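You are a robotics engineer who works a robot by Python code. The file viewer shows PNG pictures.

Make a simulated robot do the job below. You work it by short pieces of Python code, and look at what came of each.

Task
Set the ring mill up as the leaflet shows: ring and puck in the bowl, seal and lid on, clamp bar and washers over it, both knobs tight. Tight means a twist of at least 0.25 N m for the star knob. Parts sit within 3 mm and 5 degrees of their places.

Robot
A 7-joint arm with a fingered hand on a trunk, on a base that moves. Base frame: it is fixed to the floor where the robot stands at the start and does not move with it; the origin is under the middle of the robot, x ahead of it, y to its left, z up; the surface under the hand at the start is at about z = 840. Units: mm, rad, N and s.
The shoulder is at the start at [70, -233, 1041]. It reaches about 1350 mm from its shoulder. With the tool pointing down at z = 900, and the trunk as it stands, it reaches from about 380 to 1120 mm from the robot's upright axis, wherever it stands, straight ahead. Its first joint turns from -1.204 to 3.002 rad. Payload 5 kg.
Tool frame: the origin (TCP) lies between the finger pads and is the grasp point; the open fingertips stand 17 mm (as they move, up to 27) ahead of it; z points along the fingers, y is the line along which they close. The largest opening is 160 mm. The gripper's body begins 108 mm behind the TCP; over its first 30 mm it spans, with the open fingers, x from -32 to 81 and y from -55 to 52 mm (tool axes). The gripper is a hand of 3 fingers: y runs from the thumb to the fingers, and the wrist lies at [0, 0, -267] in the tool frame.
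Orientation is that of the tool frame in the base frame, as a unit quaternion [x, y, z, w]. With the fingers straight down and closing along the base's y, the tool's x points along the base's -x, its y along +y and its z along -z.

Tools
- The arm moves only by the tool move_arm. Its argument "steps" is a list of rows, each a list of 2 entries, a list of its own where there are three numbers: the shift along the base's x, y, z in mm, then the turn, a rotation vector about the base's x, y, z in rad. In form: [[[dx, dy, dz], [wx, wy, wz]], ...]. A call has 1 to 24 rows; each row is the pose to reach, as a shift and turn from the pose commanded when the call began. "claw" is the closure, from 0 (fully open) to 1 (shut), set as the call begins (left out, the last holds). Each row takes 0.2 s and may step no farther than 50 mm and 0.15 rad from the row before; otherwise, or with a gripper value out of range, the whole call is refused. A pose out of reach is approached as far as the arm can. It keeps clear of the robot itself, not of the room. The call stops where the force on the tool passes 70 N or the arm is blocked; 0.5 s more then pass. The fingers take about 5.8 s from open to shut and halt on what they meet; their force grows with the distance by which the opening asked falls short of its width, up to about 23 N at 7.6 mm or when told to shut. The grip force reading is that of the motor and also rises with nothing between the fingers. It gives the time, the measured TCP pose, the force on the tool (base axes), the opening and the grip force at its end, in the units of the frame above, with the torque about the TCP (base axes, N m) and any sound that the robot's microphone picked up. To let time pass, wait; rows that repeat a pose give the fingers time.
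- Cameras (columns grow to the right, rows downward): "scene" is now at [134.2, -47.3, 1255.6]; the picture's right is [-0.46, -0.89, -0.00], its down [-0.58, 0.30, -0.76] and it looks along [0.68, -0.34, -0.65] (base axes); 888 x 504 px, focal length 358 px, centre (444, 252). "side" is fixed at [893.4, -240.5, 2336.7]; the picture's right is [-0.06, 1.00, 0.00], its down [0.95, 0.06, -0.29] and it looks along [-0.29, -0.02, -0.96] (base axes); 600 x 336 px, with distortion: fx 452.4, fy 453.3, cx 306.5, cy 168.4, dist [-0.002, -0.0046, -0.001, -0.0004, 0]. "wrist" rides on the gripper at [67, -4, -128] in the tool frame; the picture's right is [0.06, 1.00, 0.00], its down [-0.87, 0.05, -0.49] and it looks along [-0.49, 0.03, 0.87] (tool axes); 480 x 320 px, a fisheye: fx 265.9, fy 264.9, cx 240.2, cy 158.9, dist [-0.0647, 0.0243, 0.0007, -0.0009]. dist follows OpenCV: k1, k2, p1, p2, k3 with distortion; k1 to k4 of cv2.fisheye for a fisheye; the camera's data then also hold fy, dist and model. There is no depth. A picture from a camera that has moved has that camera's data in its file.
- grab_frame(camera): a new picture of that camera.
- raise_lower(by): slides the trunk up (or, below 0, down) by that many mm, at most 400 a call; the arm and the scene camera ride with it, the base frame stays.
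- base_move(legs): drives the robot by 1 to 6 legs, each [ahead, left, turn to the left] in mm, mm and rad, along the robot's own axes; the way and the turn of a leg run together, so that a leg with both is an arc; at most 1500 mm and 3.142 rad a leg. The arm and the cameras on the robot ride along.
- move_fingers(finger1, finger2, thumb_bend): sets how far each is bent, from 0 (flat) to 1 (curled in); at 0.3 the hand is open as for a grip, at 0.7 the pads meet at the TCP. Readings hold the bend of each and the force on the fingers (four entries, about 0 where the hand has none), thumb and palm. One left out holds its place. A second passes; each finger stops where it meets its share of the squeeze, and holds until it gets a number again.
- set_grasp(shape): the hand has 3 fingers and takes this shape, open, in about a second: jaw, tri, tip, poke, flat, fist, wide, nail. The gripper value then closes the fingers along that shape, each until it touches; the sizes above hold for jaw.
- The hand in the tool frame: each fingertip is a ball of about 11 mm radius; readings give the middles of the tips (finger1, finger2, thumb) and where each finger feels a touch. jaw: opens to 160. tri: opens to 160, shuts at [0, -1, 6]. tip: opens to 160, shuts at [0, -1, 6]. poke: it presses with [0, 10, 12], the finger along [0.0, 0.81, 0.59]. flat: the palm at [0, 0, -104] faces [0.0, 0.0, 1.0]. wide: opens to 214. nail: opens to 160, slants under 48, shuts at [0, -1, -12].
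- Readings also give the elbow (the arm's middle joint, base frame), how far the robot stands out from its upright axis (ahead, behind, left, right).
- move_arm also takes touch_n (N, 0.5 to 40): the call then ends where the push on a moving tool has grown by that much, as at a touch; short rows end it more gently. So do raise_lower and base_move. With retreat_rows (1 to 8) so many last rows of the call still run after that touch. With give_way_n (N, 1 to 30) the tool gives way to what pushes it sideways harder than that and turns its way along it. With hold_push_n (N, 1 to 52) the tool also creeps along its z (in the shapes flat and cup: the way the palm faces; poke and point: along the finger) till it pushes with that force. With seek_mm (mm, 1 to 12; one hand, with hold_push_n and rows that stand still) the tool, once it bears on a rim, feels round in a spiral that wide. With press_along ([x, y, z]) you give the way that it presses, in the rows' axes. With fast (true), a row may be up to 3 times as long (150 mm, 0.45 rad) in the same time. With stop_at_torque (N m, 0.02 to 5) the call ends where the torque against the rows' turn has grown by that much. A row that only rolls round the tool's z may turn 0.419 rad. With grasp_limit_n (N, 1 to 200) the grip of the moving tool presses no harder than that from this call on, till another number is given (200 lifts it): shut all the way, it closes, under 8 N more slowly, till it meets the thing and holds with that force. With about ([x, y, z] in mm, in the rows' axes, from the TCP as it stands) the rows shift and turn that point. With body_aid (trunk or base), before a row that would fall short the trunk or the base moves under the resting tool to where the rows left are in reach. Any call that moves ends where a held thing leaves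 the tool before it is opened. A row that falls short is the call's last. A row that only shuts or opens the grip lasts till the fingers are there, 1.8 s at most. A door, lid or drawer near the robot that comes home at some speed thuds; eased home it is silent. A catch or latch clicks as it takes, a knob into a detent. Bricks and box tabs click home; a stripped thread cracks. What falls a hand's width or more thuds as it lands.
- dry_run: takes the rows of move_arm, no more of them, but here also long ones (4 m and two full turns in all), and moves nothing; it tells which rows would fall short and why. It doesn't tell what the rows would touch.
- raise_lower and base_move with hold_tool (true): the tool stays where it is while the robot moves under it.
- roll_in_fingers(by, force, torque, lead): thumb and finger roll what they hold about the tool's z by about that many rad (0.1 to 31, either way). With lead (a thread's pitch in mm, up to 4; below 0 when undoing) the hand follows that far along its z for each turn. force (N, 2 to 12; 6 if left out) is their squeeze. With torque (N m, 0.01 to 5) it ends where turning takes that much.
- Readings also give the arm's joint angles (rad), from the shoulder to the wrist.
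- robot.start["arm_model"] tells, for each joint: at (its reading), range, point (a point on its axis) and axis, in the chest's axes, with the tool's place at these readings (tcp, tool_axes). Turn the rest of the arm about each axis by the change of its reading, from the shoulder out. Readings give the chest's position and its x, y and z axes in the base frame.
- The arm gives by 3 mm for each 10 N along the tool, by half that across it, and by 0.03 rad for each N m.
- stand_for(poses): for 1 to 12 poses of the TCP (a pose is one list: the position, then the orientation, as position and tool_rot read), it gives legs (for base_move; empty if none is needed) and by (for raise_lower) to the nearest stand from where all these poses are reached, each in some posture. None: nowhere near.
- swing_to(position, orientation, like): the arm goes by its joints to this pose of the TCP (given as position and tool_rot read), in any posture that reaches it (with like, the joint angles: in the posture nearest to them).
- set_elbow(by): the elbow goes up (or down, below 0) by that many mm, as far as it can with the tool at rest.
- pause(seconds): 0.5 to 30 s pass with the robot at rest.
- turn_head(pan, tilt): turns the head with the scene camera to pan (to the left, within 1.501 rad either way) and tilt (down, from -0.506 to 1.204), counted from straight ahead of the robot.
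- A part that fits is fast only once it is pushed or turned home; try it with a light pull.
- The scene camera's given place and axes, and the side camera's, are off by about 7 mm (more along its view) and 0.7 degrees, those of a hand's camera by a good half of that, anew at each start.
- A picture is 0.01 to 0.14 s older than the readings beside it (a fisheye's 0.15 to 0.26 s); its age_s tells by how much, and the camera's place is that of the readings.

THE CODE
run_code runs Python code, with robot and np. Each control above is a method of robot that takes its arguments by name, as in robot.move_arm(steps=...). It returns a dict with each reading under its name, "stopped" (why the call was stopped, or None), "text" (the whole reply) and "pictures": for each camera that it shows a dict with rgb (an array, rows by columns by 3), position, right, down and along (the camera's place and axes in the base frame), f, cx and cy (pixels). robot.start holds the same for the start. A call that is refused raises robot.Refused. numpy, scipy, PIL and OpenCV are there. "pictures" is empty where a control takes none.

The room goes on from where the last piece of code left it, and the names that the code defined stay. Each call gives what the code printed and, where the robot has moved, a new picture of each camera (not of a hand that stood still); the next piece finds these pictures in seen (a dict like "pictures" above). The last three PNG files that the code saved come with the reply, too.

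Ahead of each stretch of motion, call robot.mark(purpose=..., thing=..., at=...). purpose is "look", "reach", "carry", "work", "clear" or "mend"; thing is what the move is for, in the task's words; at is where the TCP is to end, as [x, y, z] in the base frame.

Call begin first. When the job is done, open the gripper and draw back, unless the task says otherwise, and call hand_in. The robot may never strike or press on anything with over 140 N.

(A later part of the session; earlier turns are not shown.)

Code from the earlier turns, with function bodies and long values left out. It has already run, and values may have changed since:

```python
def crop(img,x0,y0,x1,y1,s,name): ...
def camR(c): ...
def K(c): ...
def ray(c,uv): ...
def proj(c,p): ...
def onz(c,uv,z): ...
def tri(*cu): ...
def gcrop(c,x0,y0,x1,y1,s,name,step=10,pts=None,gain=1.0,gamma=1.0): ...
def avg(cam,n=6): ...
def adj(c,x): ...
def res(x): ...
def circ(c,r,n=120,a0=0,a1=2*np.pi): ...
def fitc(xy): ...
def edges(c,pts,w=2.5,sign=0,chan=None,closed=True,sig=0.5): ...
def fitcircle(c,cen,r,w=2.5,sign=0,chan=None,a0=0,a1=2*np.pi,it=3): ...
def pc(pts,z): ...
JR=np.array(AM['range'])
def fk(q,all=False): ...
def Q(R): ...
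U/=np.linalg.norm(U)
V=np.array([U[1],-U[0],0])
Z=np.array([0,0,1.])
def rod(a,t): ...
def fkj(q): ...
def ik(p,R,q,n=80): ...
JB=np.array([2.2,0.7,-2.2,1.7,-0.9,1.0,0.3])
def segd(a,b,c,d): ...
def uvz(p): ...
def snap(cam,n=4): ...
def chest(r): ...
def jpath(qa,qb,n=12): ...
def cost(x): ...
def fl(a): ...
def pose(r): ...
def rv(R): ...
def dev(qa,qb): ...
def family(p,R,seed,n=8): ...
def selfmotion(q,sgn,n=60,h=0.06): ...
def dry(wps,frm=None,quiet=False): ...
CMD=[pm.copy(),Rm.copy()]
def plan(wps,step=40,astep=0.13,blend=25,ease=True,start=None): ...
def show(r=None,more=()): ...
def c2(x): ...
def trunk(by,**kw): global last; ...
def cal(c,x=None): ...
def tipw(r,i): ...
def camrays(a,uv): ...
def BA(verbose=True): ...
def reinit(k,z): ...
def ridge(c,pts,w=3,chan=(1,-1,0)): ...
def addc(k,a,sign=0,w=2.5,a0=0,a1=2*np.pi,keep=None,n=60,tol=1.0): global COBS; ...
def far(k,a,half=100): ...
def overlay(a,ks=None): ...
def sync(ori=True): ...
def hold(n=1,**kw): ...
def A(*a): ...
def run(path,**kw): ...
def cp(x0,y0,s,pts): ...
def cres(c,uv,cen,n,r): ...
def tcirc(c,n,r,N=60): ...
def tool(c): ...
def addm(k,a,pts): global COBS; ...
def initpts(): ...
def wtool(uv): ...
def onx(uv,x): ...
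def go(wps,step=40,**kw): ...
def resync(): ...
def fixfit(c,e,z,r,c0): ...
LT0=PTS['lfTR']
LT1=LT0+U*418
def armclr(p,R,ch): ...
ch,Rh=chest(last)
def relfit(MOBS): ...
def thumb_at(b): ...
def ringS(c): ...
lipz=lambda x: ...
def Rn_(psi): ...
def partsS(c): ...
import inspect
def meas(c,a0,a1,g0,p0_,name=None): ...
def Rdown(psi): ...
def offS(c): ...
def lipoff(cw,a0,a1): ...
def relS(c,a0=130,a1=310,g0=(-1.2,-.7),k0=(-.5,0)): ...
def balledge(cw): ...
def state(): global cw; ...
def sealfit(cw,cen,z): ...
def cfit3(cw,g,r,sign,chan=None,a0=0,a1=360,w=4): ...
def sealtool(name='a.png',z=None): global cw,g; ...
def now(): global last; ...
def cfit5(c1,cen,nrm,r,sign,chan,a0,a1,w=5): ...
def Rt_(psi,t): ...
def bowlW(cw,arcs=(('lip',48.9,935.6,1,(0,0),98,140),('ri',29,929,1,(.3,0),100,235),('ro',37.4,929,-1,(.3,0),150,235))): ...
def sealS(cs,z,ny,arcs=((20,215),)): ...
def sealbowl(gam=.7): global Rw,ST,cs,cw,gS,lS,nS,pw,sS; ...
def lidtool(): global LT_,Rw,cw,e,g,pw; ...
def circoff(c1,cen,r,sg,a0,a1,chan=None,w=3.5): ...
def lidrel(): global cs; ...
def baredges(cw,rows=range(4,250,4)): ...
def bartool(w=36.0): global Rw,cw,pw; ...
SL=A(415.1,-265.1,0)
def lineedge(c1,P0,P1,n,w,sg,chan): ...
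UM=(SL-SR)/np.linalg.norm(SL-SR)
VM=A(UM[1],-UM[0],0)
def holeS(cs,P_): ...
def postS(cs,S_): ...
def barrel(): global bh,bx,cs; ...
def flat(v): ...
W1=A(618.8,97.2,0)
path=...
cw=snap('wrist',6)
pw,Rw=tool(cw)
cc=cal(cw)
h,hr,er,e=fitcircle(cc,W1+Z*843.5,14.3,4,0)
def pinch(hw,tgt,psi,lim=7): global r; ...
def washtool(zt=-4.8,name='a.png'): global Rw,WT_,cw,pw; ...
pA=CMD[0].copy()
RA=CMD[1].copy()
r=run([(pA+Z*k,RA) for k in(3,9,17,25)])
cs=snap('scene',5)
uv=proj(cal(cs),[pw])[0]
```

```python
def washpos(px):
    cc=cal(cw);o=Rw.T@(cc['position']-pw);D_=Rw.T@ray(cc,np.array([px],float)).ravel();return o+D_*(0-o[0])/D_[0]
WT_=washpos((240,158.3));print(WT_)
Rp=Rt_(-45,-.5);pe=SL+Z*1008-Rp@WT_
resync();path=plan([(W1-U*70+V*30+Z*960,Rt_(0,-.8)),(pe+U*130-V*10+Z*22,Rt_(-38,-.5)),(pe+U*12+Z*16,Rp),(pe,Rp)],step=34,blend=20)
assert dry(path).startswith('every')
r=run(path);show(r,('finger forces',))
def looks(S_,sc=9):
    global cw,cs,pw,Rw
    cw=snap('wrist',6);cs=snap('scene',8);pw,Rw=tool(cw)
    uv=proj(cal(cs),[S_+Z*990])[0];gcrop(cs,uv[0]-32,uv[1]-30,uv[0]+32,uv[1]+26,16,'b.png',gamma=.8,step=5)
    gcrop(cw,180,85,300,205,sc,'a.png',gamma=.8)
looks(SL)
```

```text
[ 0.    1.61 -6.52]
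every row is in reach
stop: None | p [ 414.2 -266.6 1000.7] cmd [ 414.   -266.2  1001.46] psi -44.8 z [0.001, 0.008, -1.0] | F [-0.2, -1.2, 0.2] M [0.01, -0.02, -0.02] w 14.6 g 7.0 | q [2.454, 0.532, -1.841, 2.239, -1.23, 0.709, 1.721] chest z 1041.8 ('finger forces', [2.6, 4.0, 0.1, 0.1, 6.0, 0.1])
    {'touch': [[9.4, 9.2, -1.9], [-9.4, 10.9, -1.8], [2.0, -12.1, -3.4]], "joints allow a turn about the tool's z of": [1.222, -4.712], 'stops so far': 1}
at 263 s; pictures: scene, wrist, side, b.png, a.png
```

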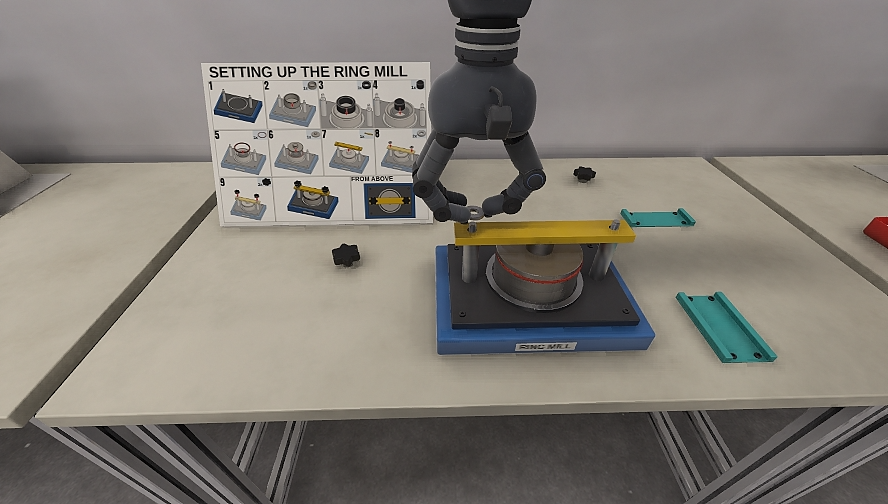

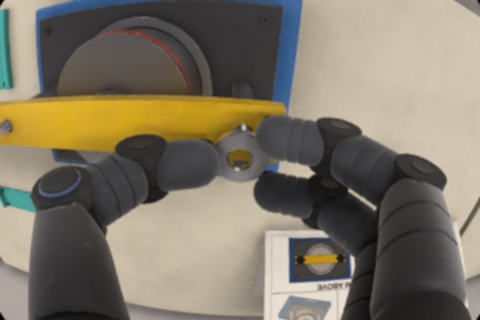

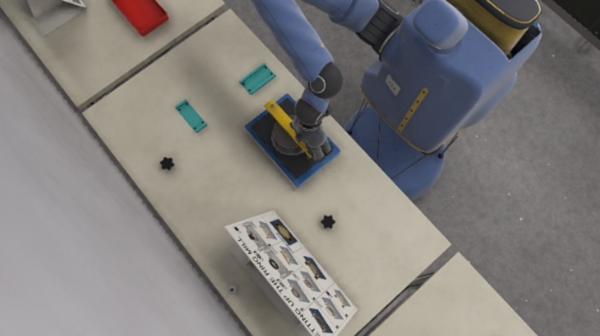

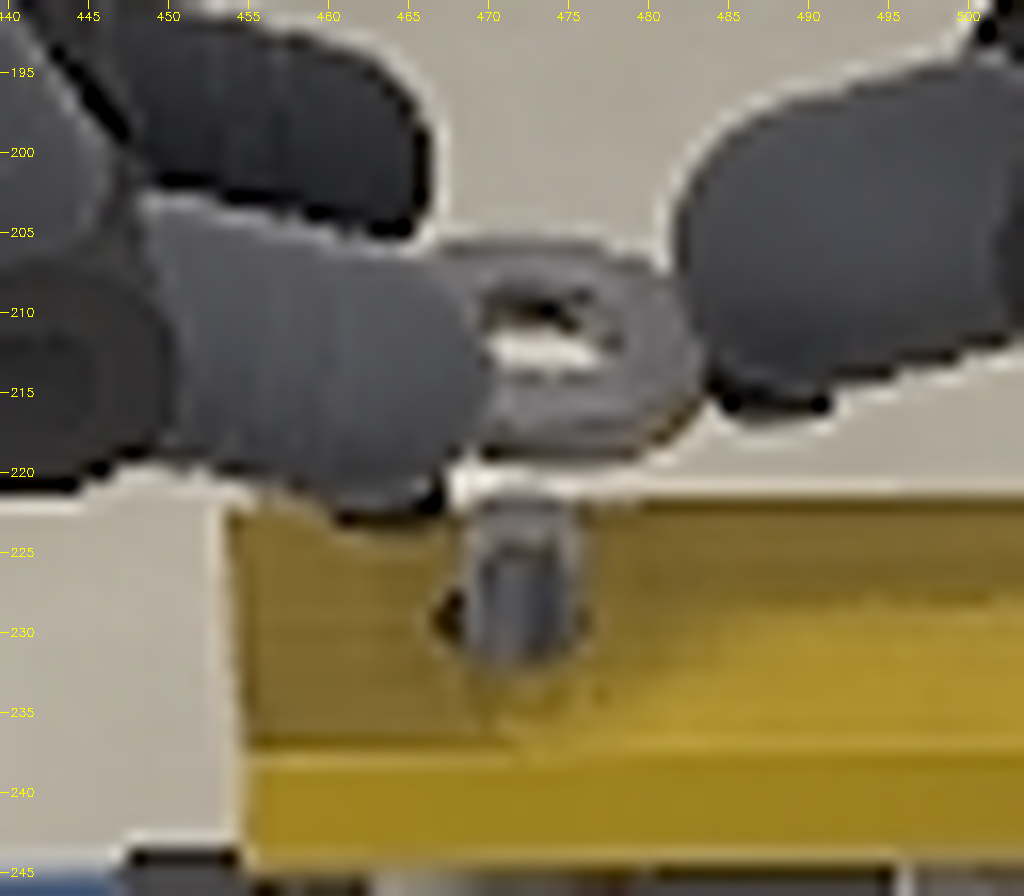

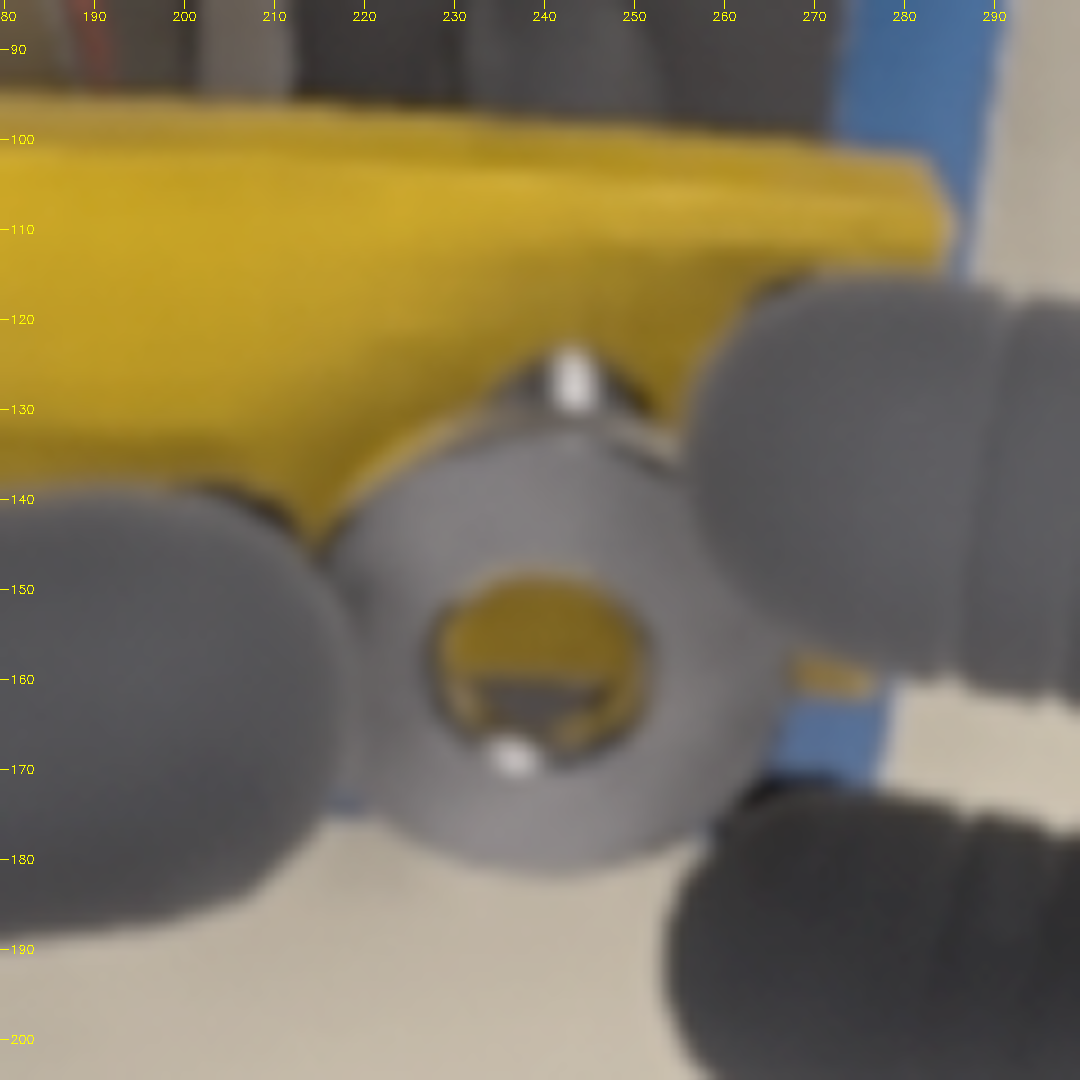

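```python
def tri2(pw_,ps_):
    a,b=cal(cw),cal(cs);d1=ray(a,np.array([pw_],float)).ravel();d2=ray(b,np.array([ps_],float)).ravel();t=np.linalg.lstsq(np.c_[d1,-d2],b['position']-a['position'],rcond=None)[0]
    return a['position']+d1*t[0],b['position']+d2*t[1]
def uvd(v): return A(v@UM,v@VM,v[2])
w1,w2=tri2((239.6,158.7),(473.6,211.3));s1,s2=tri2((242.4,131.6),(471.9,229.4))
print('washer',uvd(w1-SL),uvd(w2-SL),'tool',Rw.T@(w1-pw));print('stud',uvd(s1-SL),uvd(s2-SL));print('rel',uvd(w1-s1),uvd(w2-s2))
cc=cal(cw)
for zz in(975,976.5):print(zz,[uvd(onz(cc,[q],zz)-SL) for q in((242.8,123.3),(240,104),(240,160.2),(285.5,109))])
```

```text
washer [  -0.77    2.36 1004.9 ] [  -1.28    2.23 1004.81] tool [-2.04  1.54 -3.34]
stud [  0.67  -1.38 979.12] [ -0.1   -1.57 979.  ]
rel [-1.44  3.75 25.79] [-1.18  3.8  25.81]
975 [array([  0.66,  -4.98, 975.  ]), array([ -1.95, -16.88, 975.  ]), array([  1.02,  20.21, 975.  ]), array([ 24.75, -16.25, 975.  ])]
976.5 [array([  0.59,  -5.58, 976.5 ]), array([ -2.  , -17.35, 976.5 ]), array([  0.94,  19.36, 976.5 ]), array([ 24.43, -16.73, 976.5 ])]
at 263 s; pictures: none, as the robot has not moved
```

```python
pA=CMD[0].copy();RA=CMD[1].copy();sh=UM*1.2-VM*1.3
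r=run([(pA+sh*.6-Z*4,RA),(pA+sh-Z*8.5,RA),(pA+sh-Z*11.5,RA)]);show(r,('finger forces',))
looks(SL)
print(proj(cal(cw),[pw+Rw@np.array(t) for t in r['fingertips']]))
```

```text
stop: None | p [ 414.2 -265.8  990. ] cmd [ 413.96 -264.43  989.96] psi -44.8 z [0.001, 0.008, -1.0] | F [0.6, -0.2, -1.3] M [-0.02, 0.04, -0.01] w 14.6 g 6.8 | q [2.436, 0.532, -1.843, 2.251, -1.223, 0.688, 1.735] chest z 1041.8 ('finger forces', [2.7, 4.1, 0.0, 0.0, 6.0, 0.0])
    {'touch': [[9.4, 8.7, -2.3], [-9.1, 11.7, -2.2], [1.8, -12.7, -2.8]], "joints allow a turn about the tool's z of": [1.222, -4.712], 'stops so far': 1}
[[274.68 136.92]
 [270.26 191.46]
 [193.07 162.19]]
at 264 s; pictures: scene, wrist, side, b.png, a.png
```

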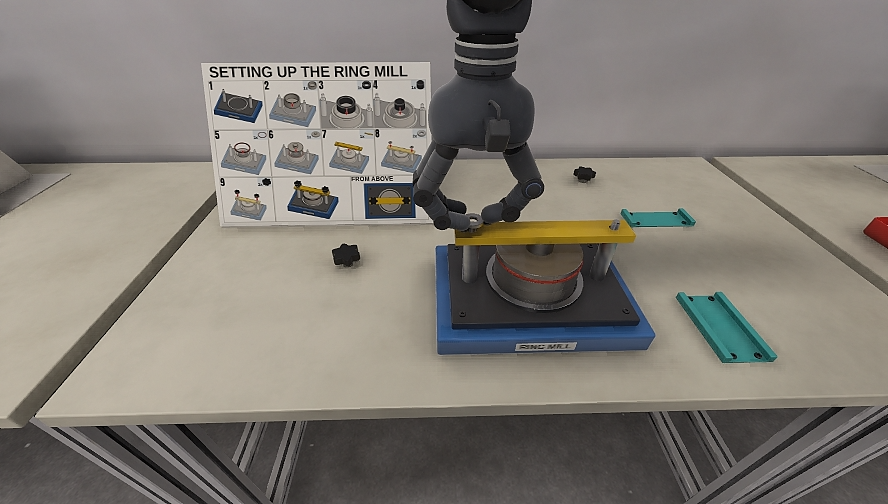

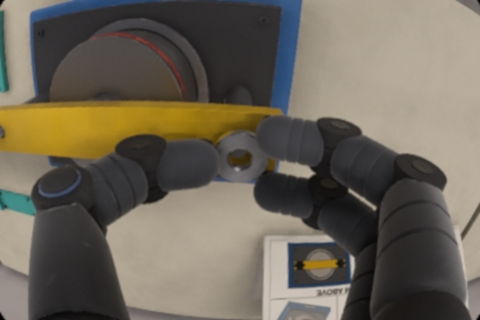

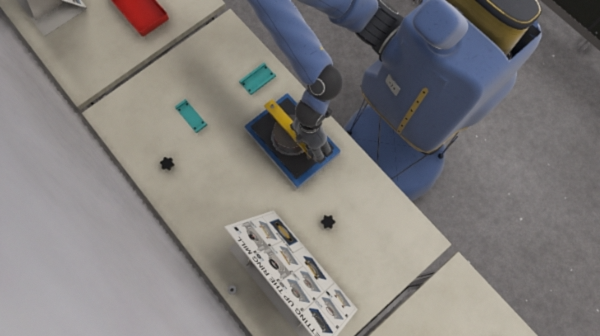

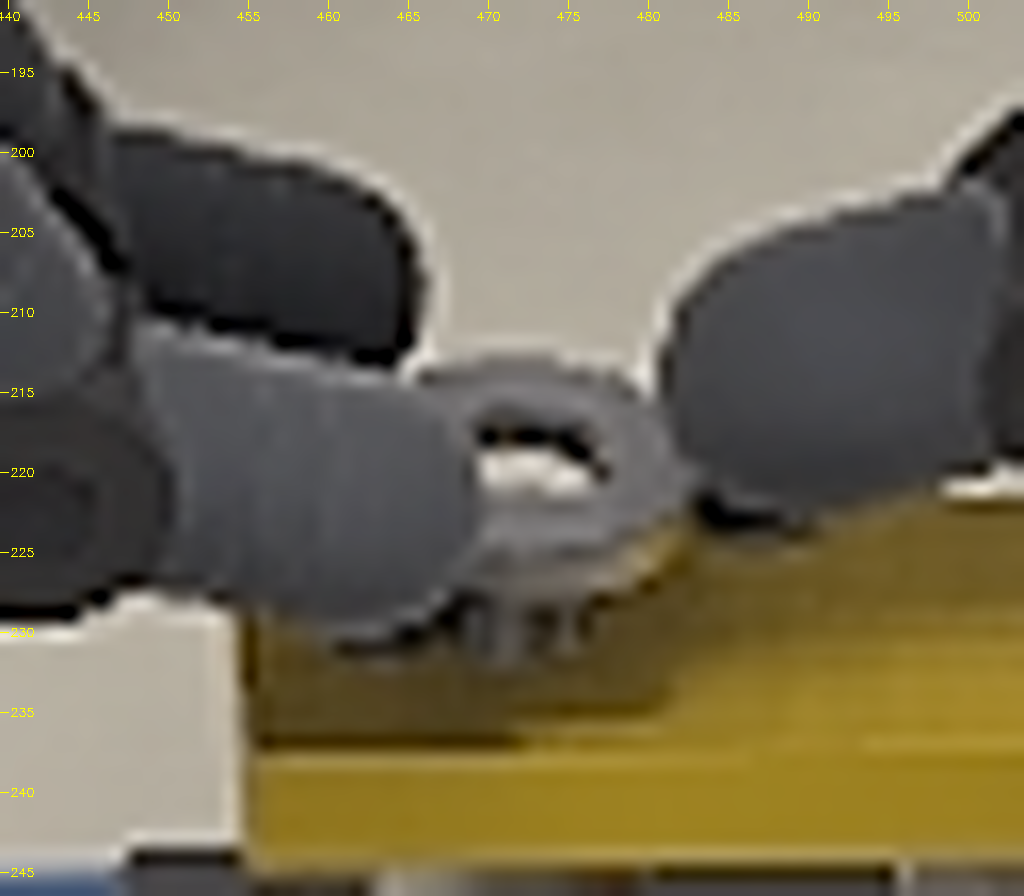

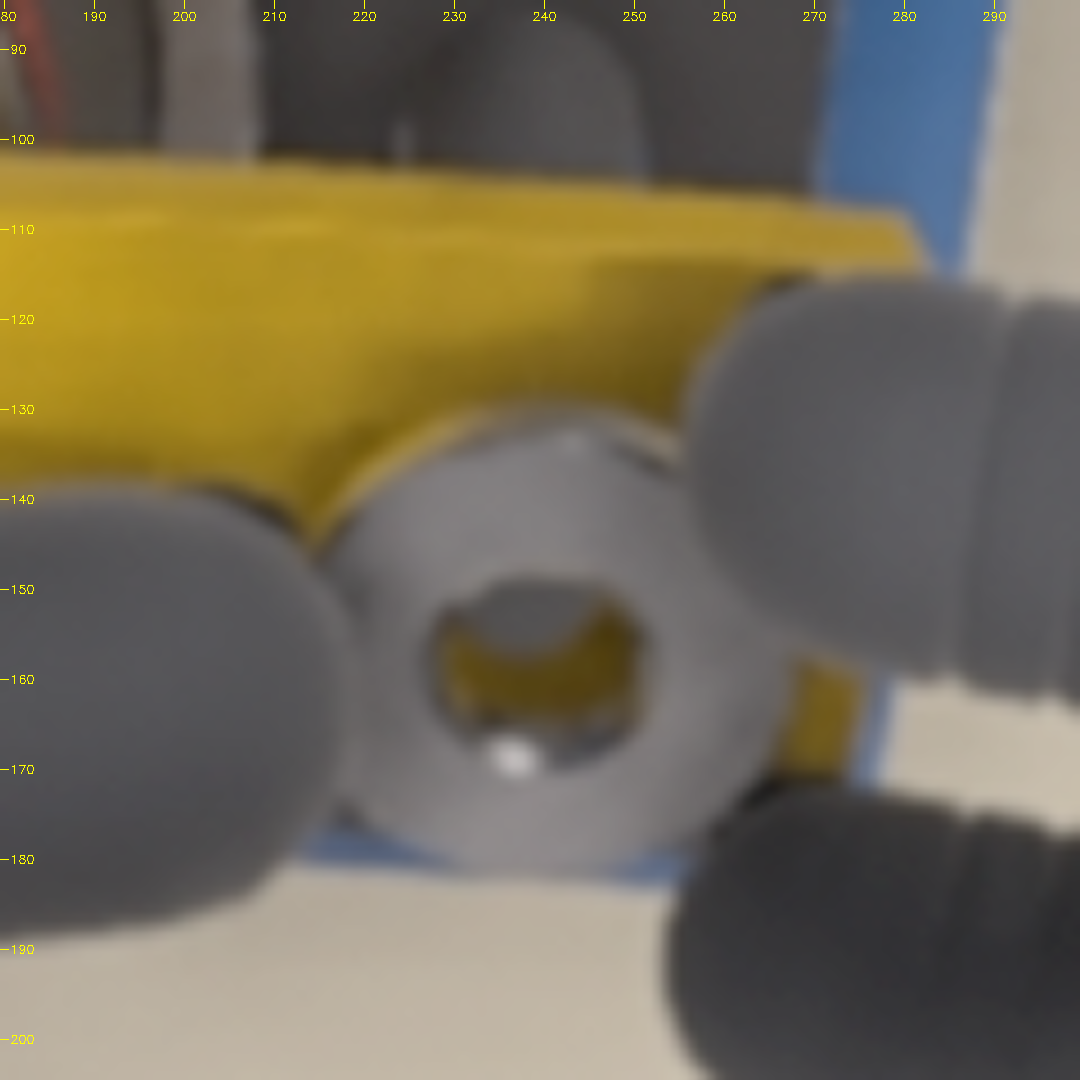

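```python
w1,w2=tri2((239.6,158.7),(472.6,219.0));s1,s2=tri2((238.8,150.6),(472.2,223.8));print('rel',uvd(w1-s1),uvd(w2-s2),'tool',Rw.T@(w1-pw),Rw.T@(s1-pw))
rel=uvd(w1-s1)
pA=CMD[0].copy();RA=CMD[1].copy();sh=-UM*np.clip(rel[0],-1,1)*.8-VM*1.2
r=run([(pA+sh-Z*k,RA) for k in(.8,2.0,3.3,4.6,5.9,7.0)],touch_n=2.0);show(r,('finger forces',))
looks(SL)
```

```text
rel [0.41 0.59 7.41] [-0.18  0.43  7.28] tool [-0.62  1.46 -5.85] [-0.05  1.01  1.56]
stop: stopped in row 6: the force on the tool changed by as much as was asked; the commanded pose now lies on the row's line, as far along as the tool got | p [ 413.9 -265.6  984.5] cmd [ 413.9 -265.6  984.5] psi -44.8 z [0.001, 0.008, -1.0] | F [0.4, 0.8, -0.3] M [0.05, -0.03, -0.01] w 15.0 g 7.2 | q [2.429, 0.532, -1.841, 2.26, -1.22, 0.679, 1.742] chest z 1041.8 ('finger forces', [2.9, 3.1, 0.0, 0.0, 5.1, 0.0])
    {'touch': [[9.6, 8.8, -2.1], [-8.4, 11.0, -2.8], [1.6, -13.0, -3.5]], "joints allow a turn about the tool's z of": [1.222, -4.712], 'stops so far': 1, 'stopped in row 6': "the force on the tool changed by as much as was asked; the commanded pose now lies on the row's line, as far along as the tool got"}
at 266 s; pictures: scene, wrist, side, b.png, a.png
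```

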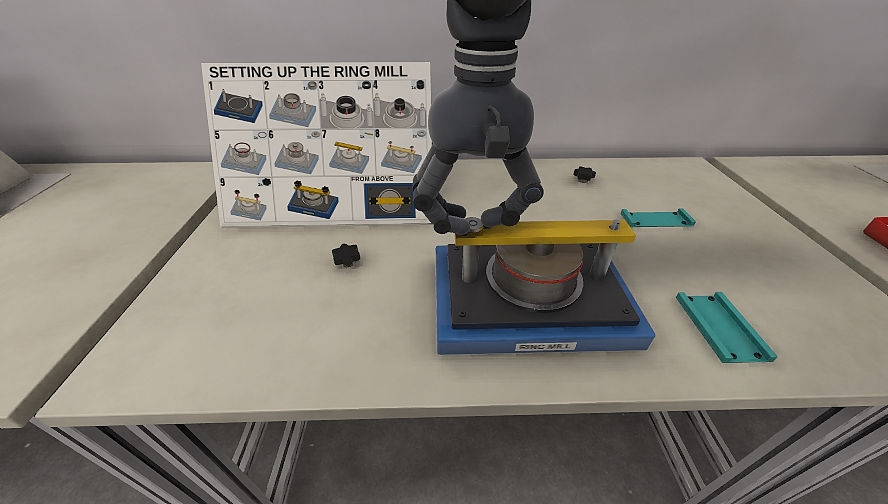

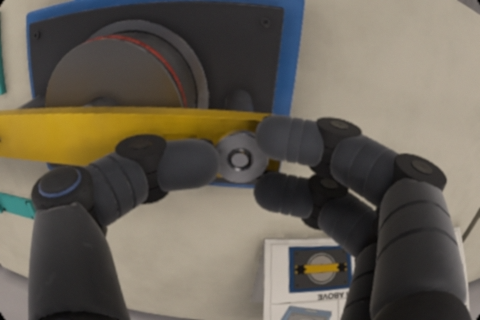

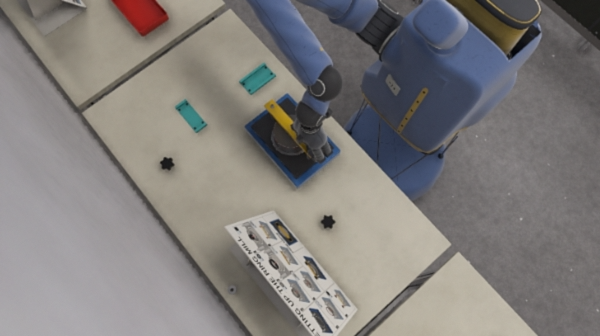

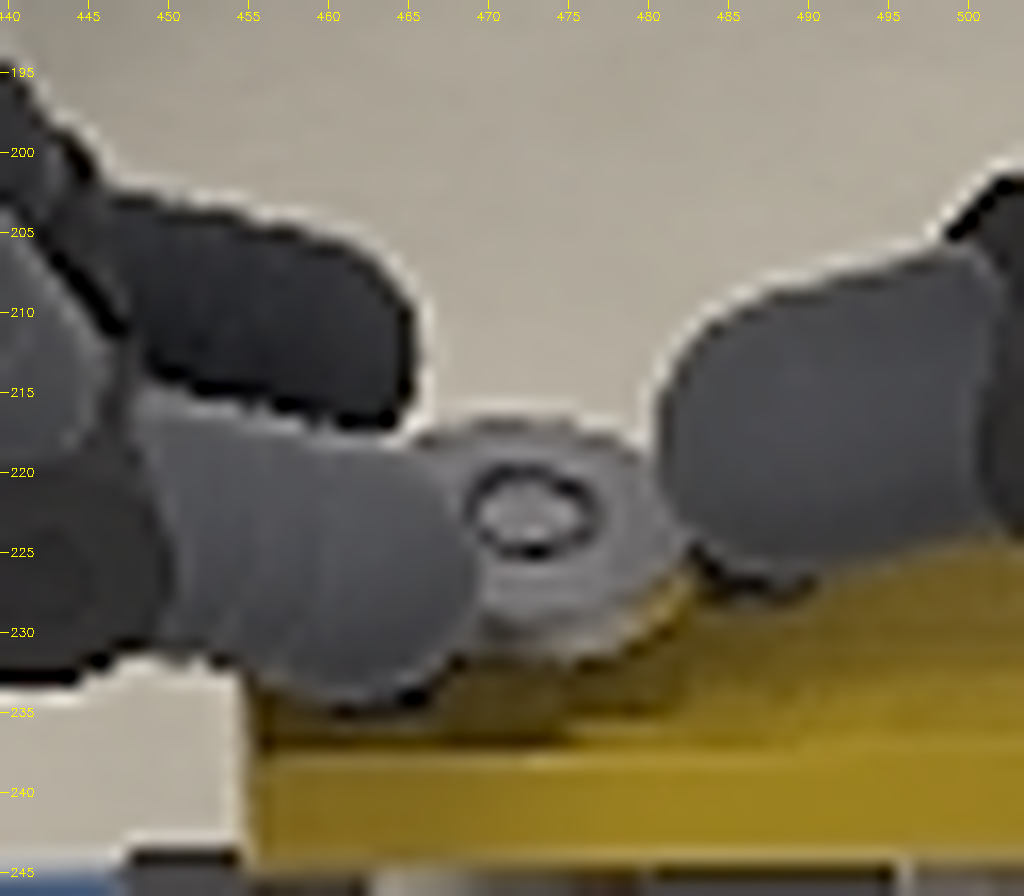

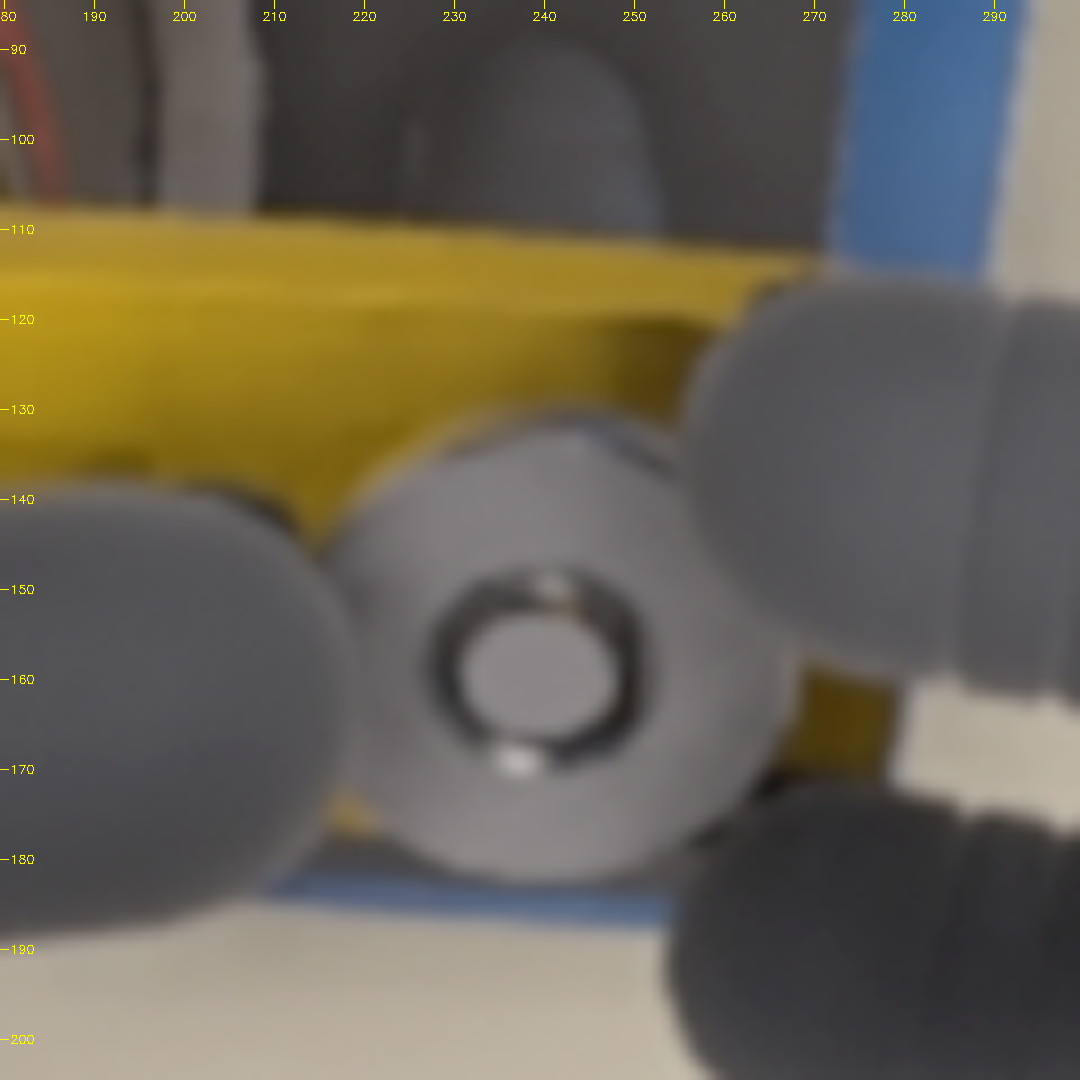

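```python
pA=CMD[0].copy();RA=CMD[1].copy();sh=VM*.5
r=run([(pA+sh-Z*k,RA) for k in(1.5,3.5,5.5,7,8.2)],touch_n=3.0);show(r,('finger forces',))
looks(SL)
```

```text
stop: None | p [ 412.7 -265.5  977.9] cmd [ 414.25 -265.96  976.3 ] psi -44.8 z [0.001, 0.008, -1.0] | F [0.2, 0.0, 1.7] M [-0.02, 0.03, -0.01] w 15.1 g 7.1 | q [2.419, 0.532, -1.843, 2.265, -1.218, 0.667, 1.747] chest z 1041.8 ('finger forces', [3.5, 3.5, 0.0, 0.1, 6.5, 0.0])
    {'touch': [[9.3, 9.6, -1.7], [-8.8, 11.6, -2.0], [2.2, -12.4, -3.0]], "joints allow a turn about the tool's z of": [1.222, -4.712], 'stops so far': 1}
at 267 s; pictures: scene, wrist, side, b.png, a.png
```

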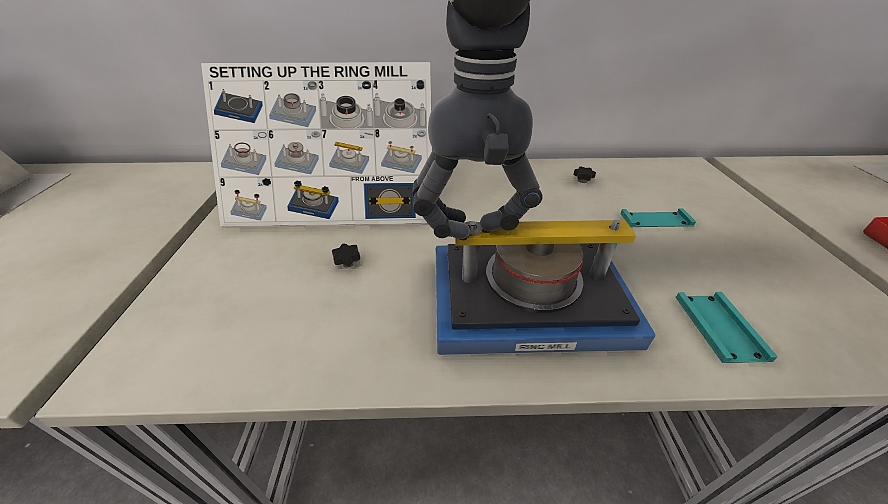

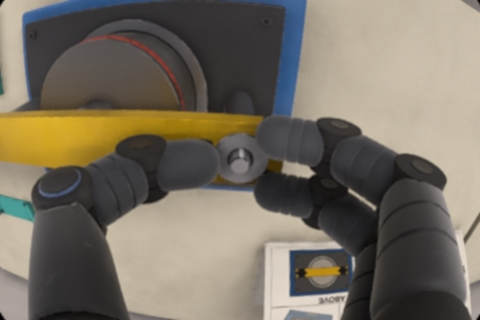

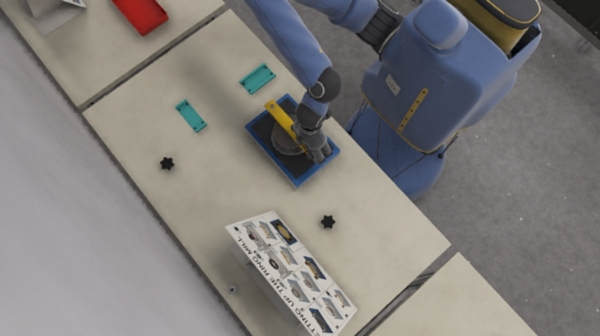

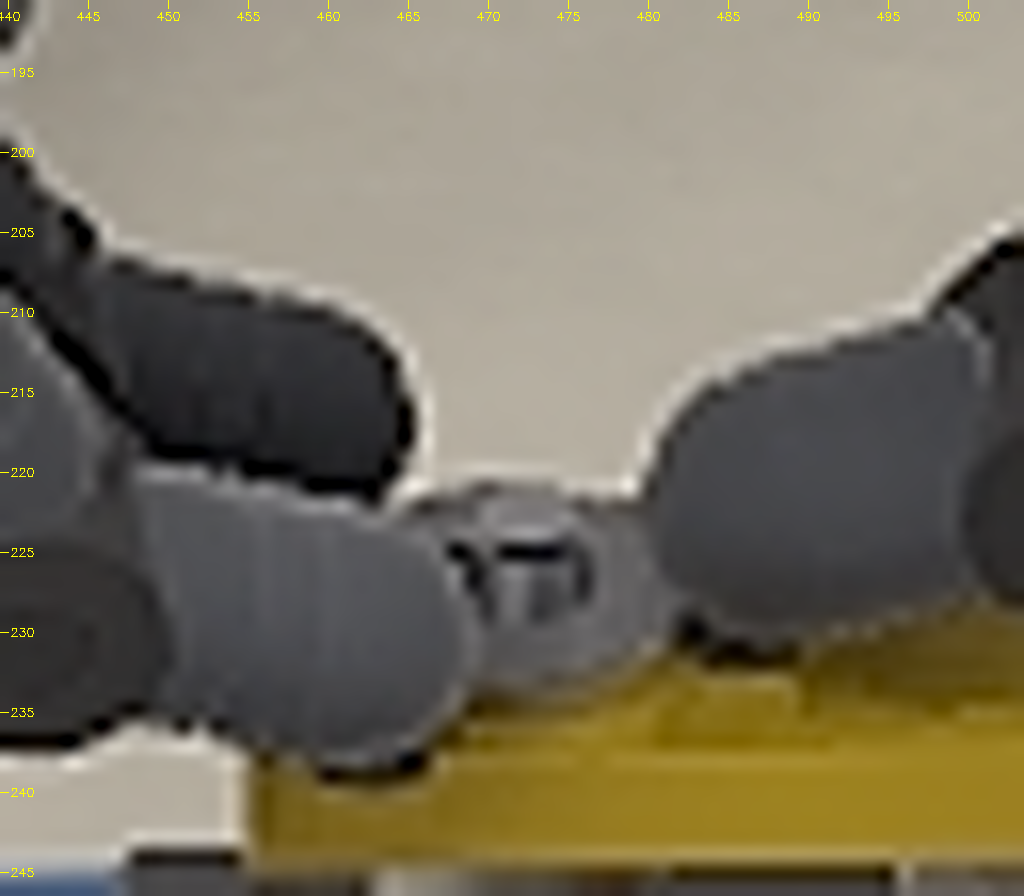

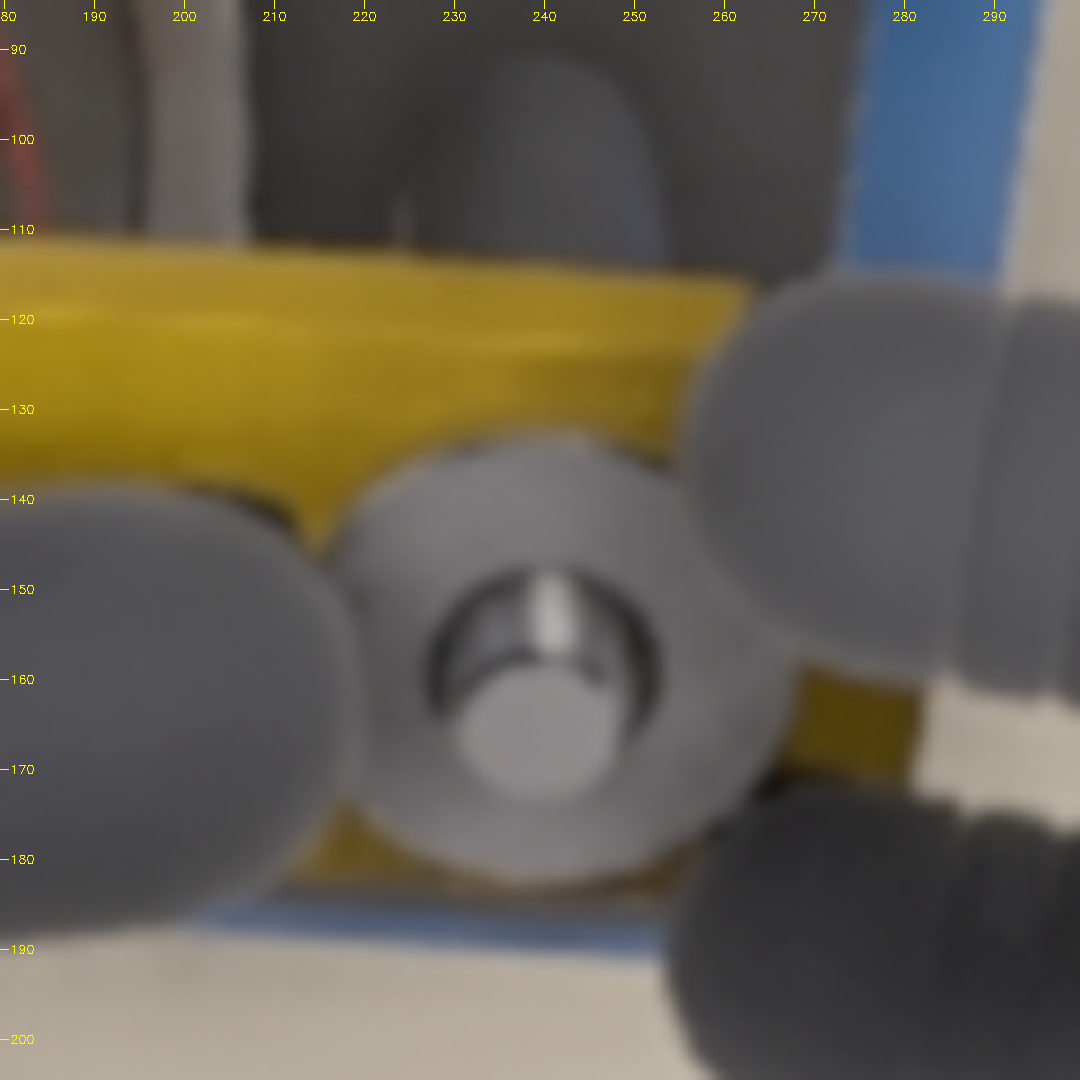

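```python
robot.mark(purpose='clear',thing='washer',at=[414,-266,1010])
pA=CMD[0].copy();RA=CMD[1].copy()
r=run([(pA+Z*.8,RA)],claw=.81);show(r,('finger forces',))
if r['width']<19: r=hold(1);show(r,('finger forces',))
assert r['width']>19
r=run([(pA+Z*k,RA) for k in(5,16,30)]);show(r,('finger forces',))
looks(SL)
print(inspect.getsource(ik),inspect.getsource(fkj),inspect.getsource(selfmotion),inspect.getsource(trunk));print(JB,LT0,LT1,uvz(LT0),uvz(LT1),Rh,JR)
```

```text
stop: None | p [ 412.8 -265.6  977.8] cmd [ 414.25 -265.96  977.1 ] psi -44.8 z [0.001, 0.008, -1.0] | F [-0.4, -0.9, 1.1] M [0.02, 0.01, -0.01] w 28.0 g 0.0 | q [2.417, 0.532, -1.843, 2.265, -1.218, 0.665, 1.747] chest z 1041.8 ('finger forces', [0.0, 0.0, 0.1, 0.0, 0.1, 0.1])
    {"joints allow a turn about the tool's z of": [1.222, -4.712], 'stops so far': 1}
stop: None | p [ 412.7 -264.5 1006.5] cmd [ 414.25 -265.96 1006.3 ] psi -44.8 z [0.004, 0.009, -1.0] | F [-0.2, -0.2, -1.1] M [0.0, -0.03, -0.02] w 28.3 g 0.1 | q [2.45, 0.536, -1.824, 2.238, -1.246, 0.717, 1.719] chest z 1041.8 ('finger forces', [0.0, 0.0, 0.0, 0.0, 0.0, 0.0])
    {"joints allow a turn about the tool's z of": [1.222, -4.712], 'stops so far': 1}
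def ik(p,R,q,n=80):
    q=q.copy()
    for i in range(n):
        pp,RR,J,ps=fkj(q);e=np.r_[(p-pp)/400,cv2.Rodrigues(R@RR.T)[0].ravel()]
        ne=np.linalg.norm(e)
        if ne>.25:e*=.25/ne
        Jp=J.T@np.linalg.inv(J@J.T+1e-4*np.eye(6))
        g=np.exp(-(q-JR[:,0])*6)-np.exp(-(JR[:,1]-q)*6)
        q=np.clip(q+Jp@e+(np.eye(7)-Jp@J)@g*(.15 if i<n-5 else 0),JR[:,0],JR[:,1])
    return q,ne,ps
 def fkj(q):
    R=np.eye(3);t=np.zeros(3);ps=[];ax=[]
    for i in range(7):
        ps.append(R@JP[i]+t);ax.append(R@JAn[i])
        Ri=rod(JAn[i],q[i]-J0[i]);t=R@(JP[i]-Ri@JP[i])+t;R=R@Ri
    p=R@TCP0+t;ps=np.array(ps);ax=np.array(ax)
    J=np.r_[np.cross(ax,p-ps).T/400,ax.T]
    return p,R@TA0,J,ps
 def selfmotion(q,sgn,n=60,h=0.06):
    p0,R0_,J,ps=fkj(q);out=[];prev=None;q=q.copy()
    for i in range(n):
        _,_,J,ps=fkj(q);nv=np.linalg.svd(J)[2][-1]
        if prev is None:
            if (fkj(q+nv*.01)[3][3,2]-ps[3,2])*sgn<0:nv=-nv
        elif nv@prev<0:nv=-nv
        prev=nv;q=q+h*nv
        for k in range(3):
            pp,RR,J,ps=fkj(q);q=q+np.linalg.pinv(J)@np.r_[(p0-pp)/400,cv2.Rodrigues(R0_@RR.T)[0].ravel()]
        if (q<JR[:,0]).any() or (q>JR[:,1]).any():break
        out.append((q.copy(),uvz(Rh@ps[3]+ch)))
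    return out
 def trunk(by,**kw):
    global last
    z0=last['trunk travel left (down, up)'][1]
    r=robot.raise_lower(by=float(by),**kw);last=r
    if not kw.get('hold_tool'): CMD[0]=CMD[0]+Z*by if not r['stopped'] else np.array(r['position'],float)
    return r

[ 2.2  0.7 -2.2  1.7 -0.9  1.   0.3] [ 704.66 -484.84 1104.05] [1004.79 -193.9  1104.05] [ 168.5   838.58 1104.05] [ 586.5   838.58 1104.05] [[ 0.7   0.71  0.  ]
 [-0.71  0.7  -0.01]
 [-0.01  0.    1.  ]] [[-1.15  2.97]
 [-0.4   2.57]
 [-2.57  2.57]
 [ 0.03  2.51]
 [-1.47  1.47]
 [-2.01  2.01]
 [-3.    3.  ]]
at 269 s; pictures: scene, wrist, side, b.png, a.png
```

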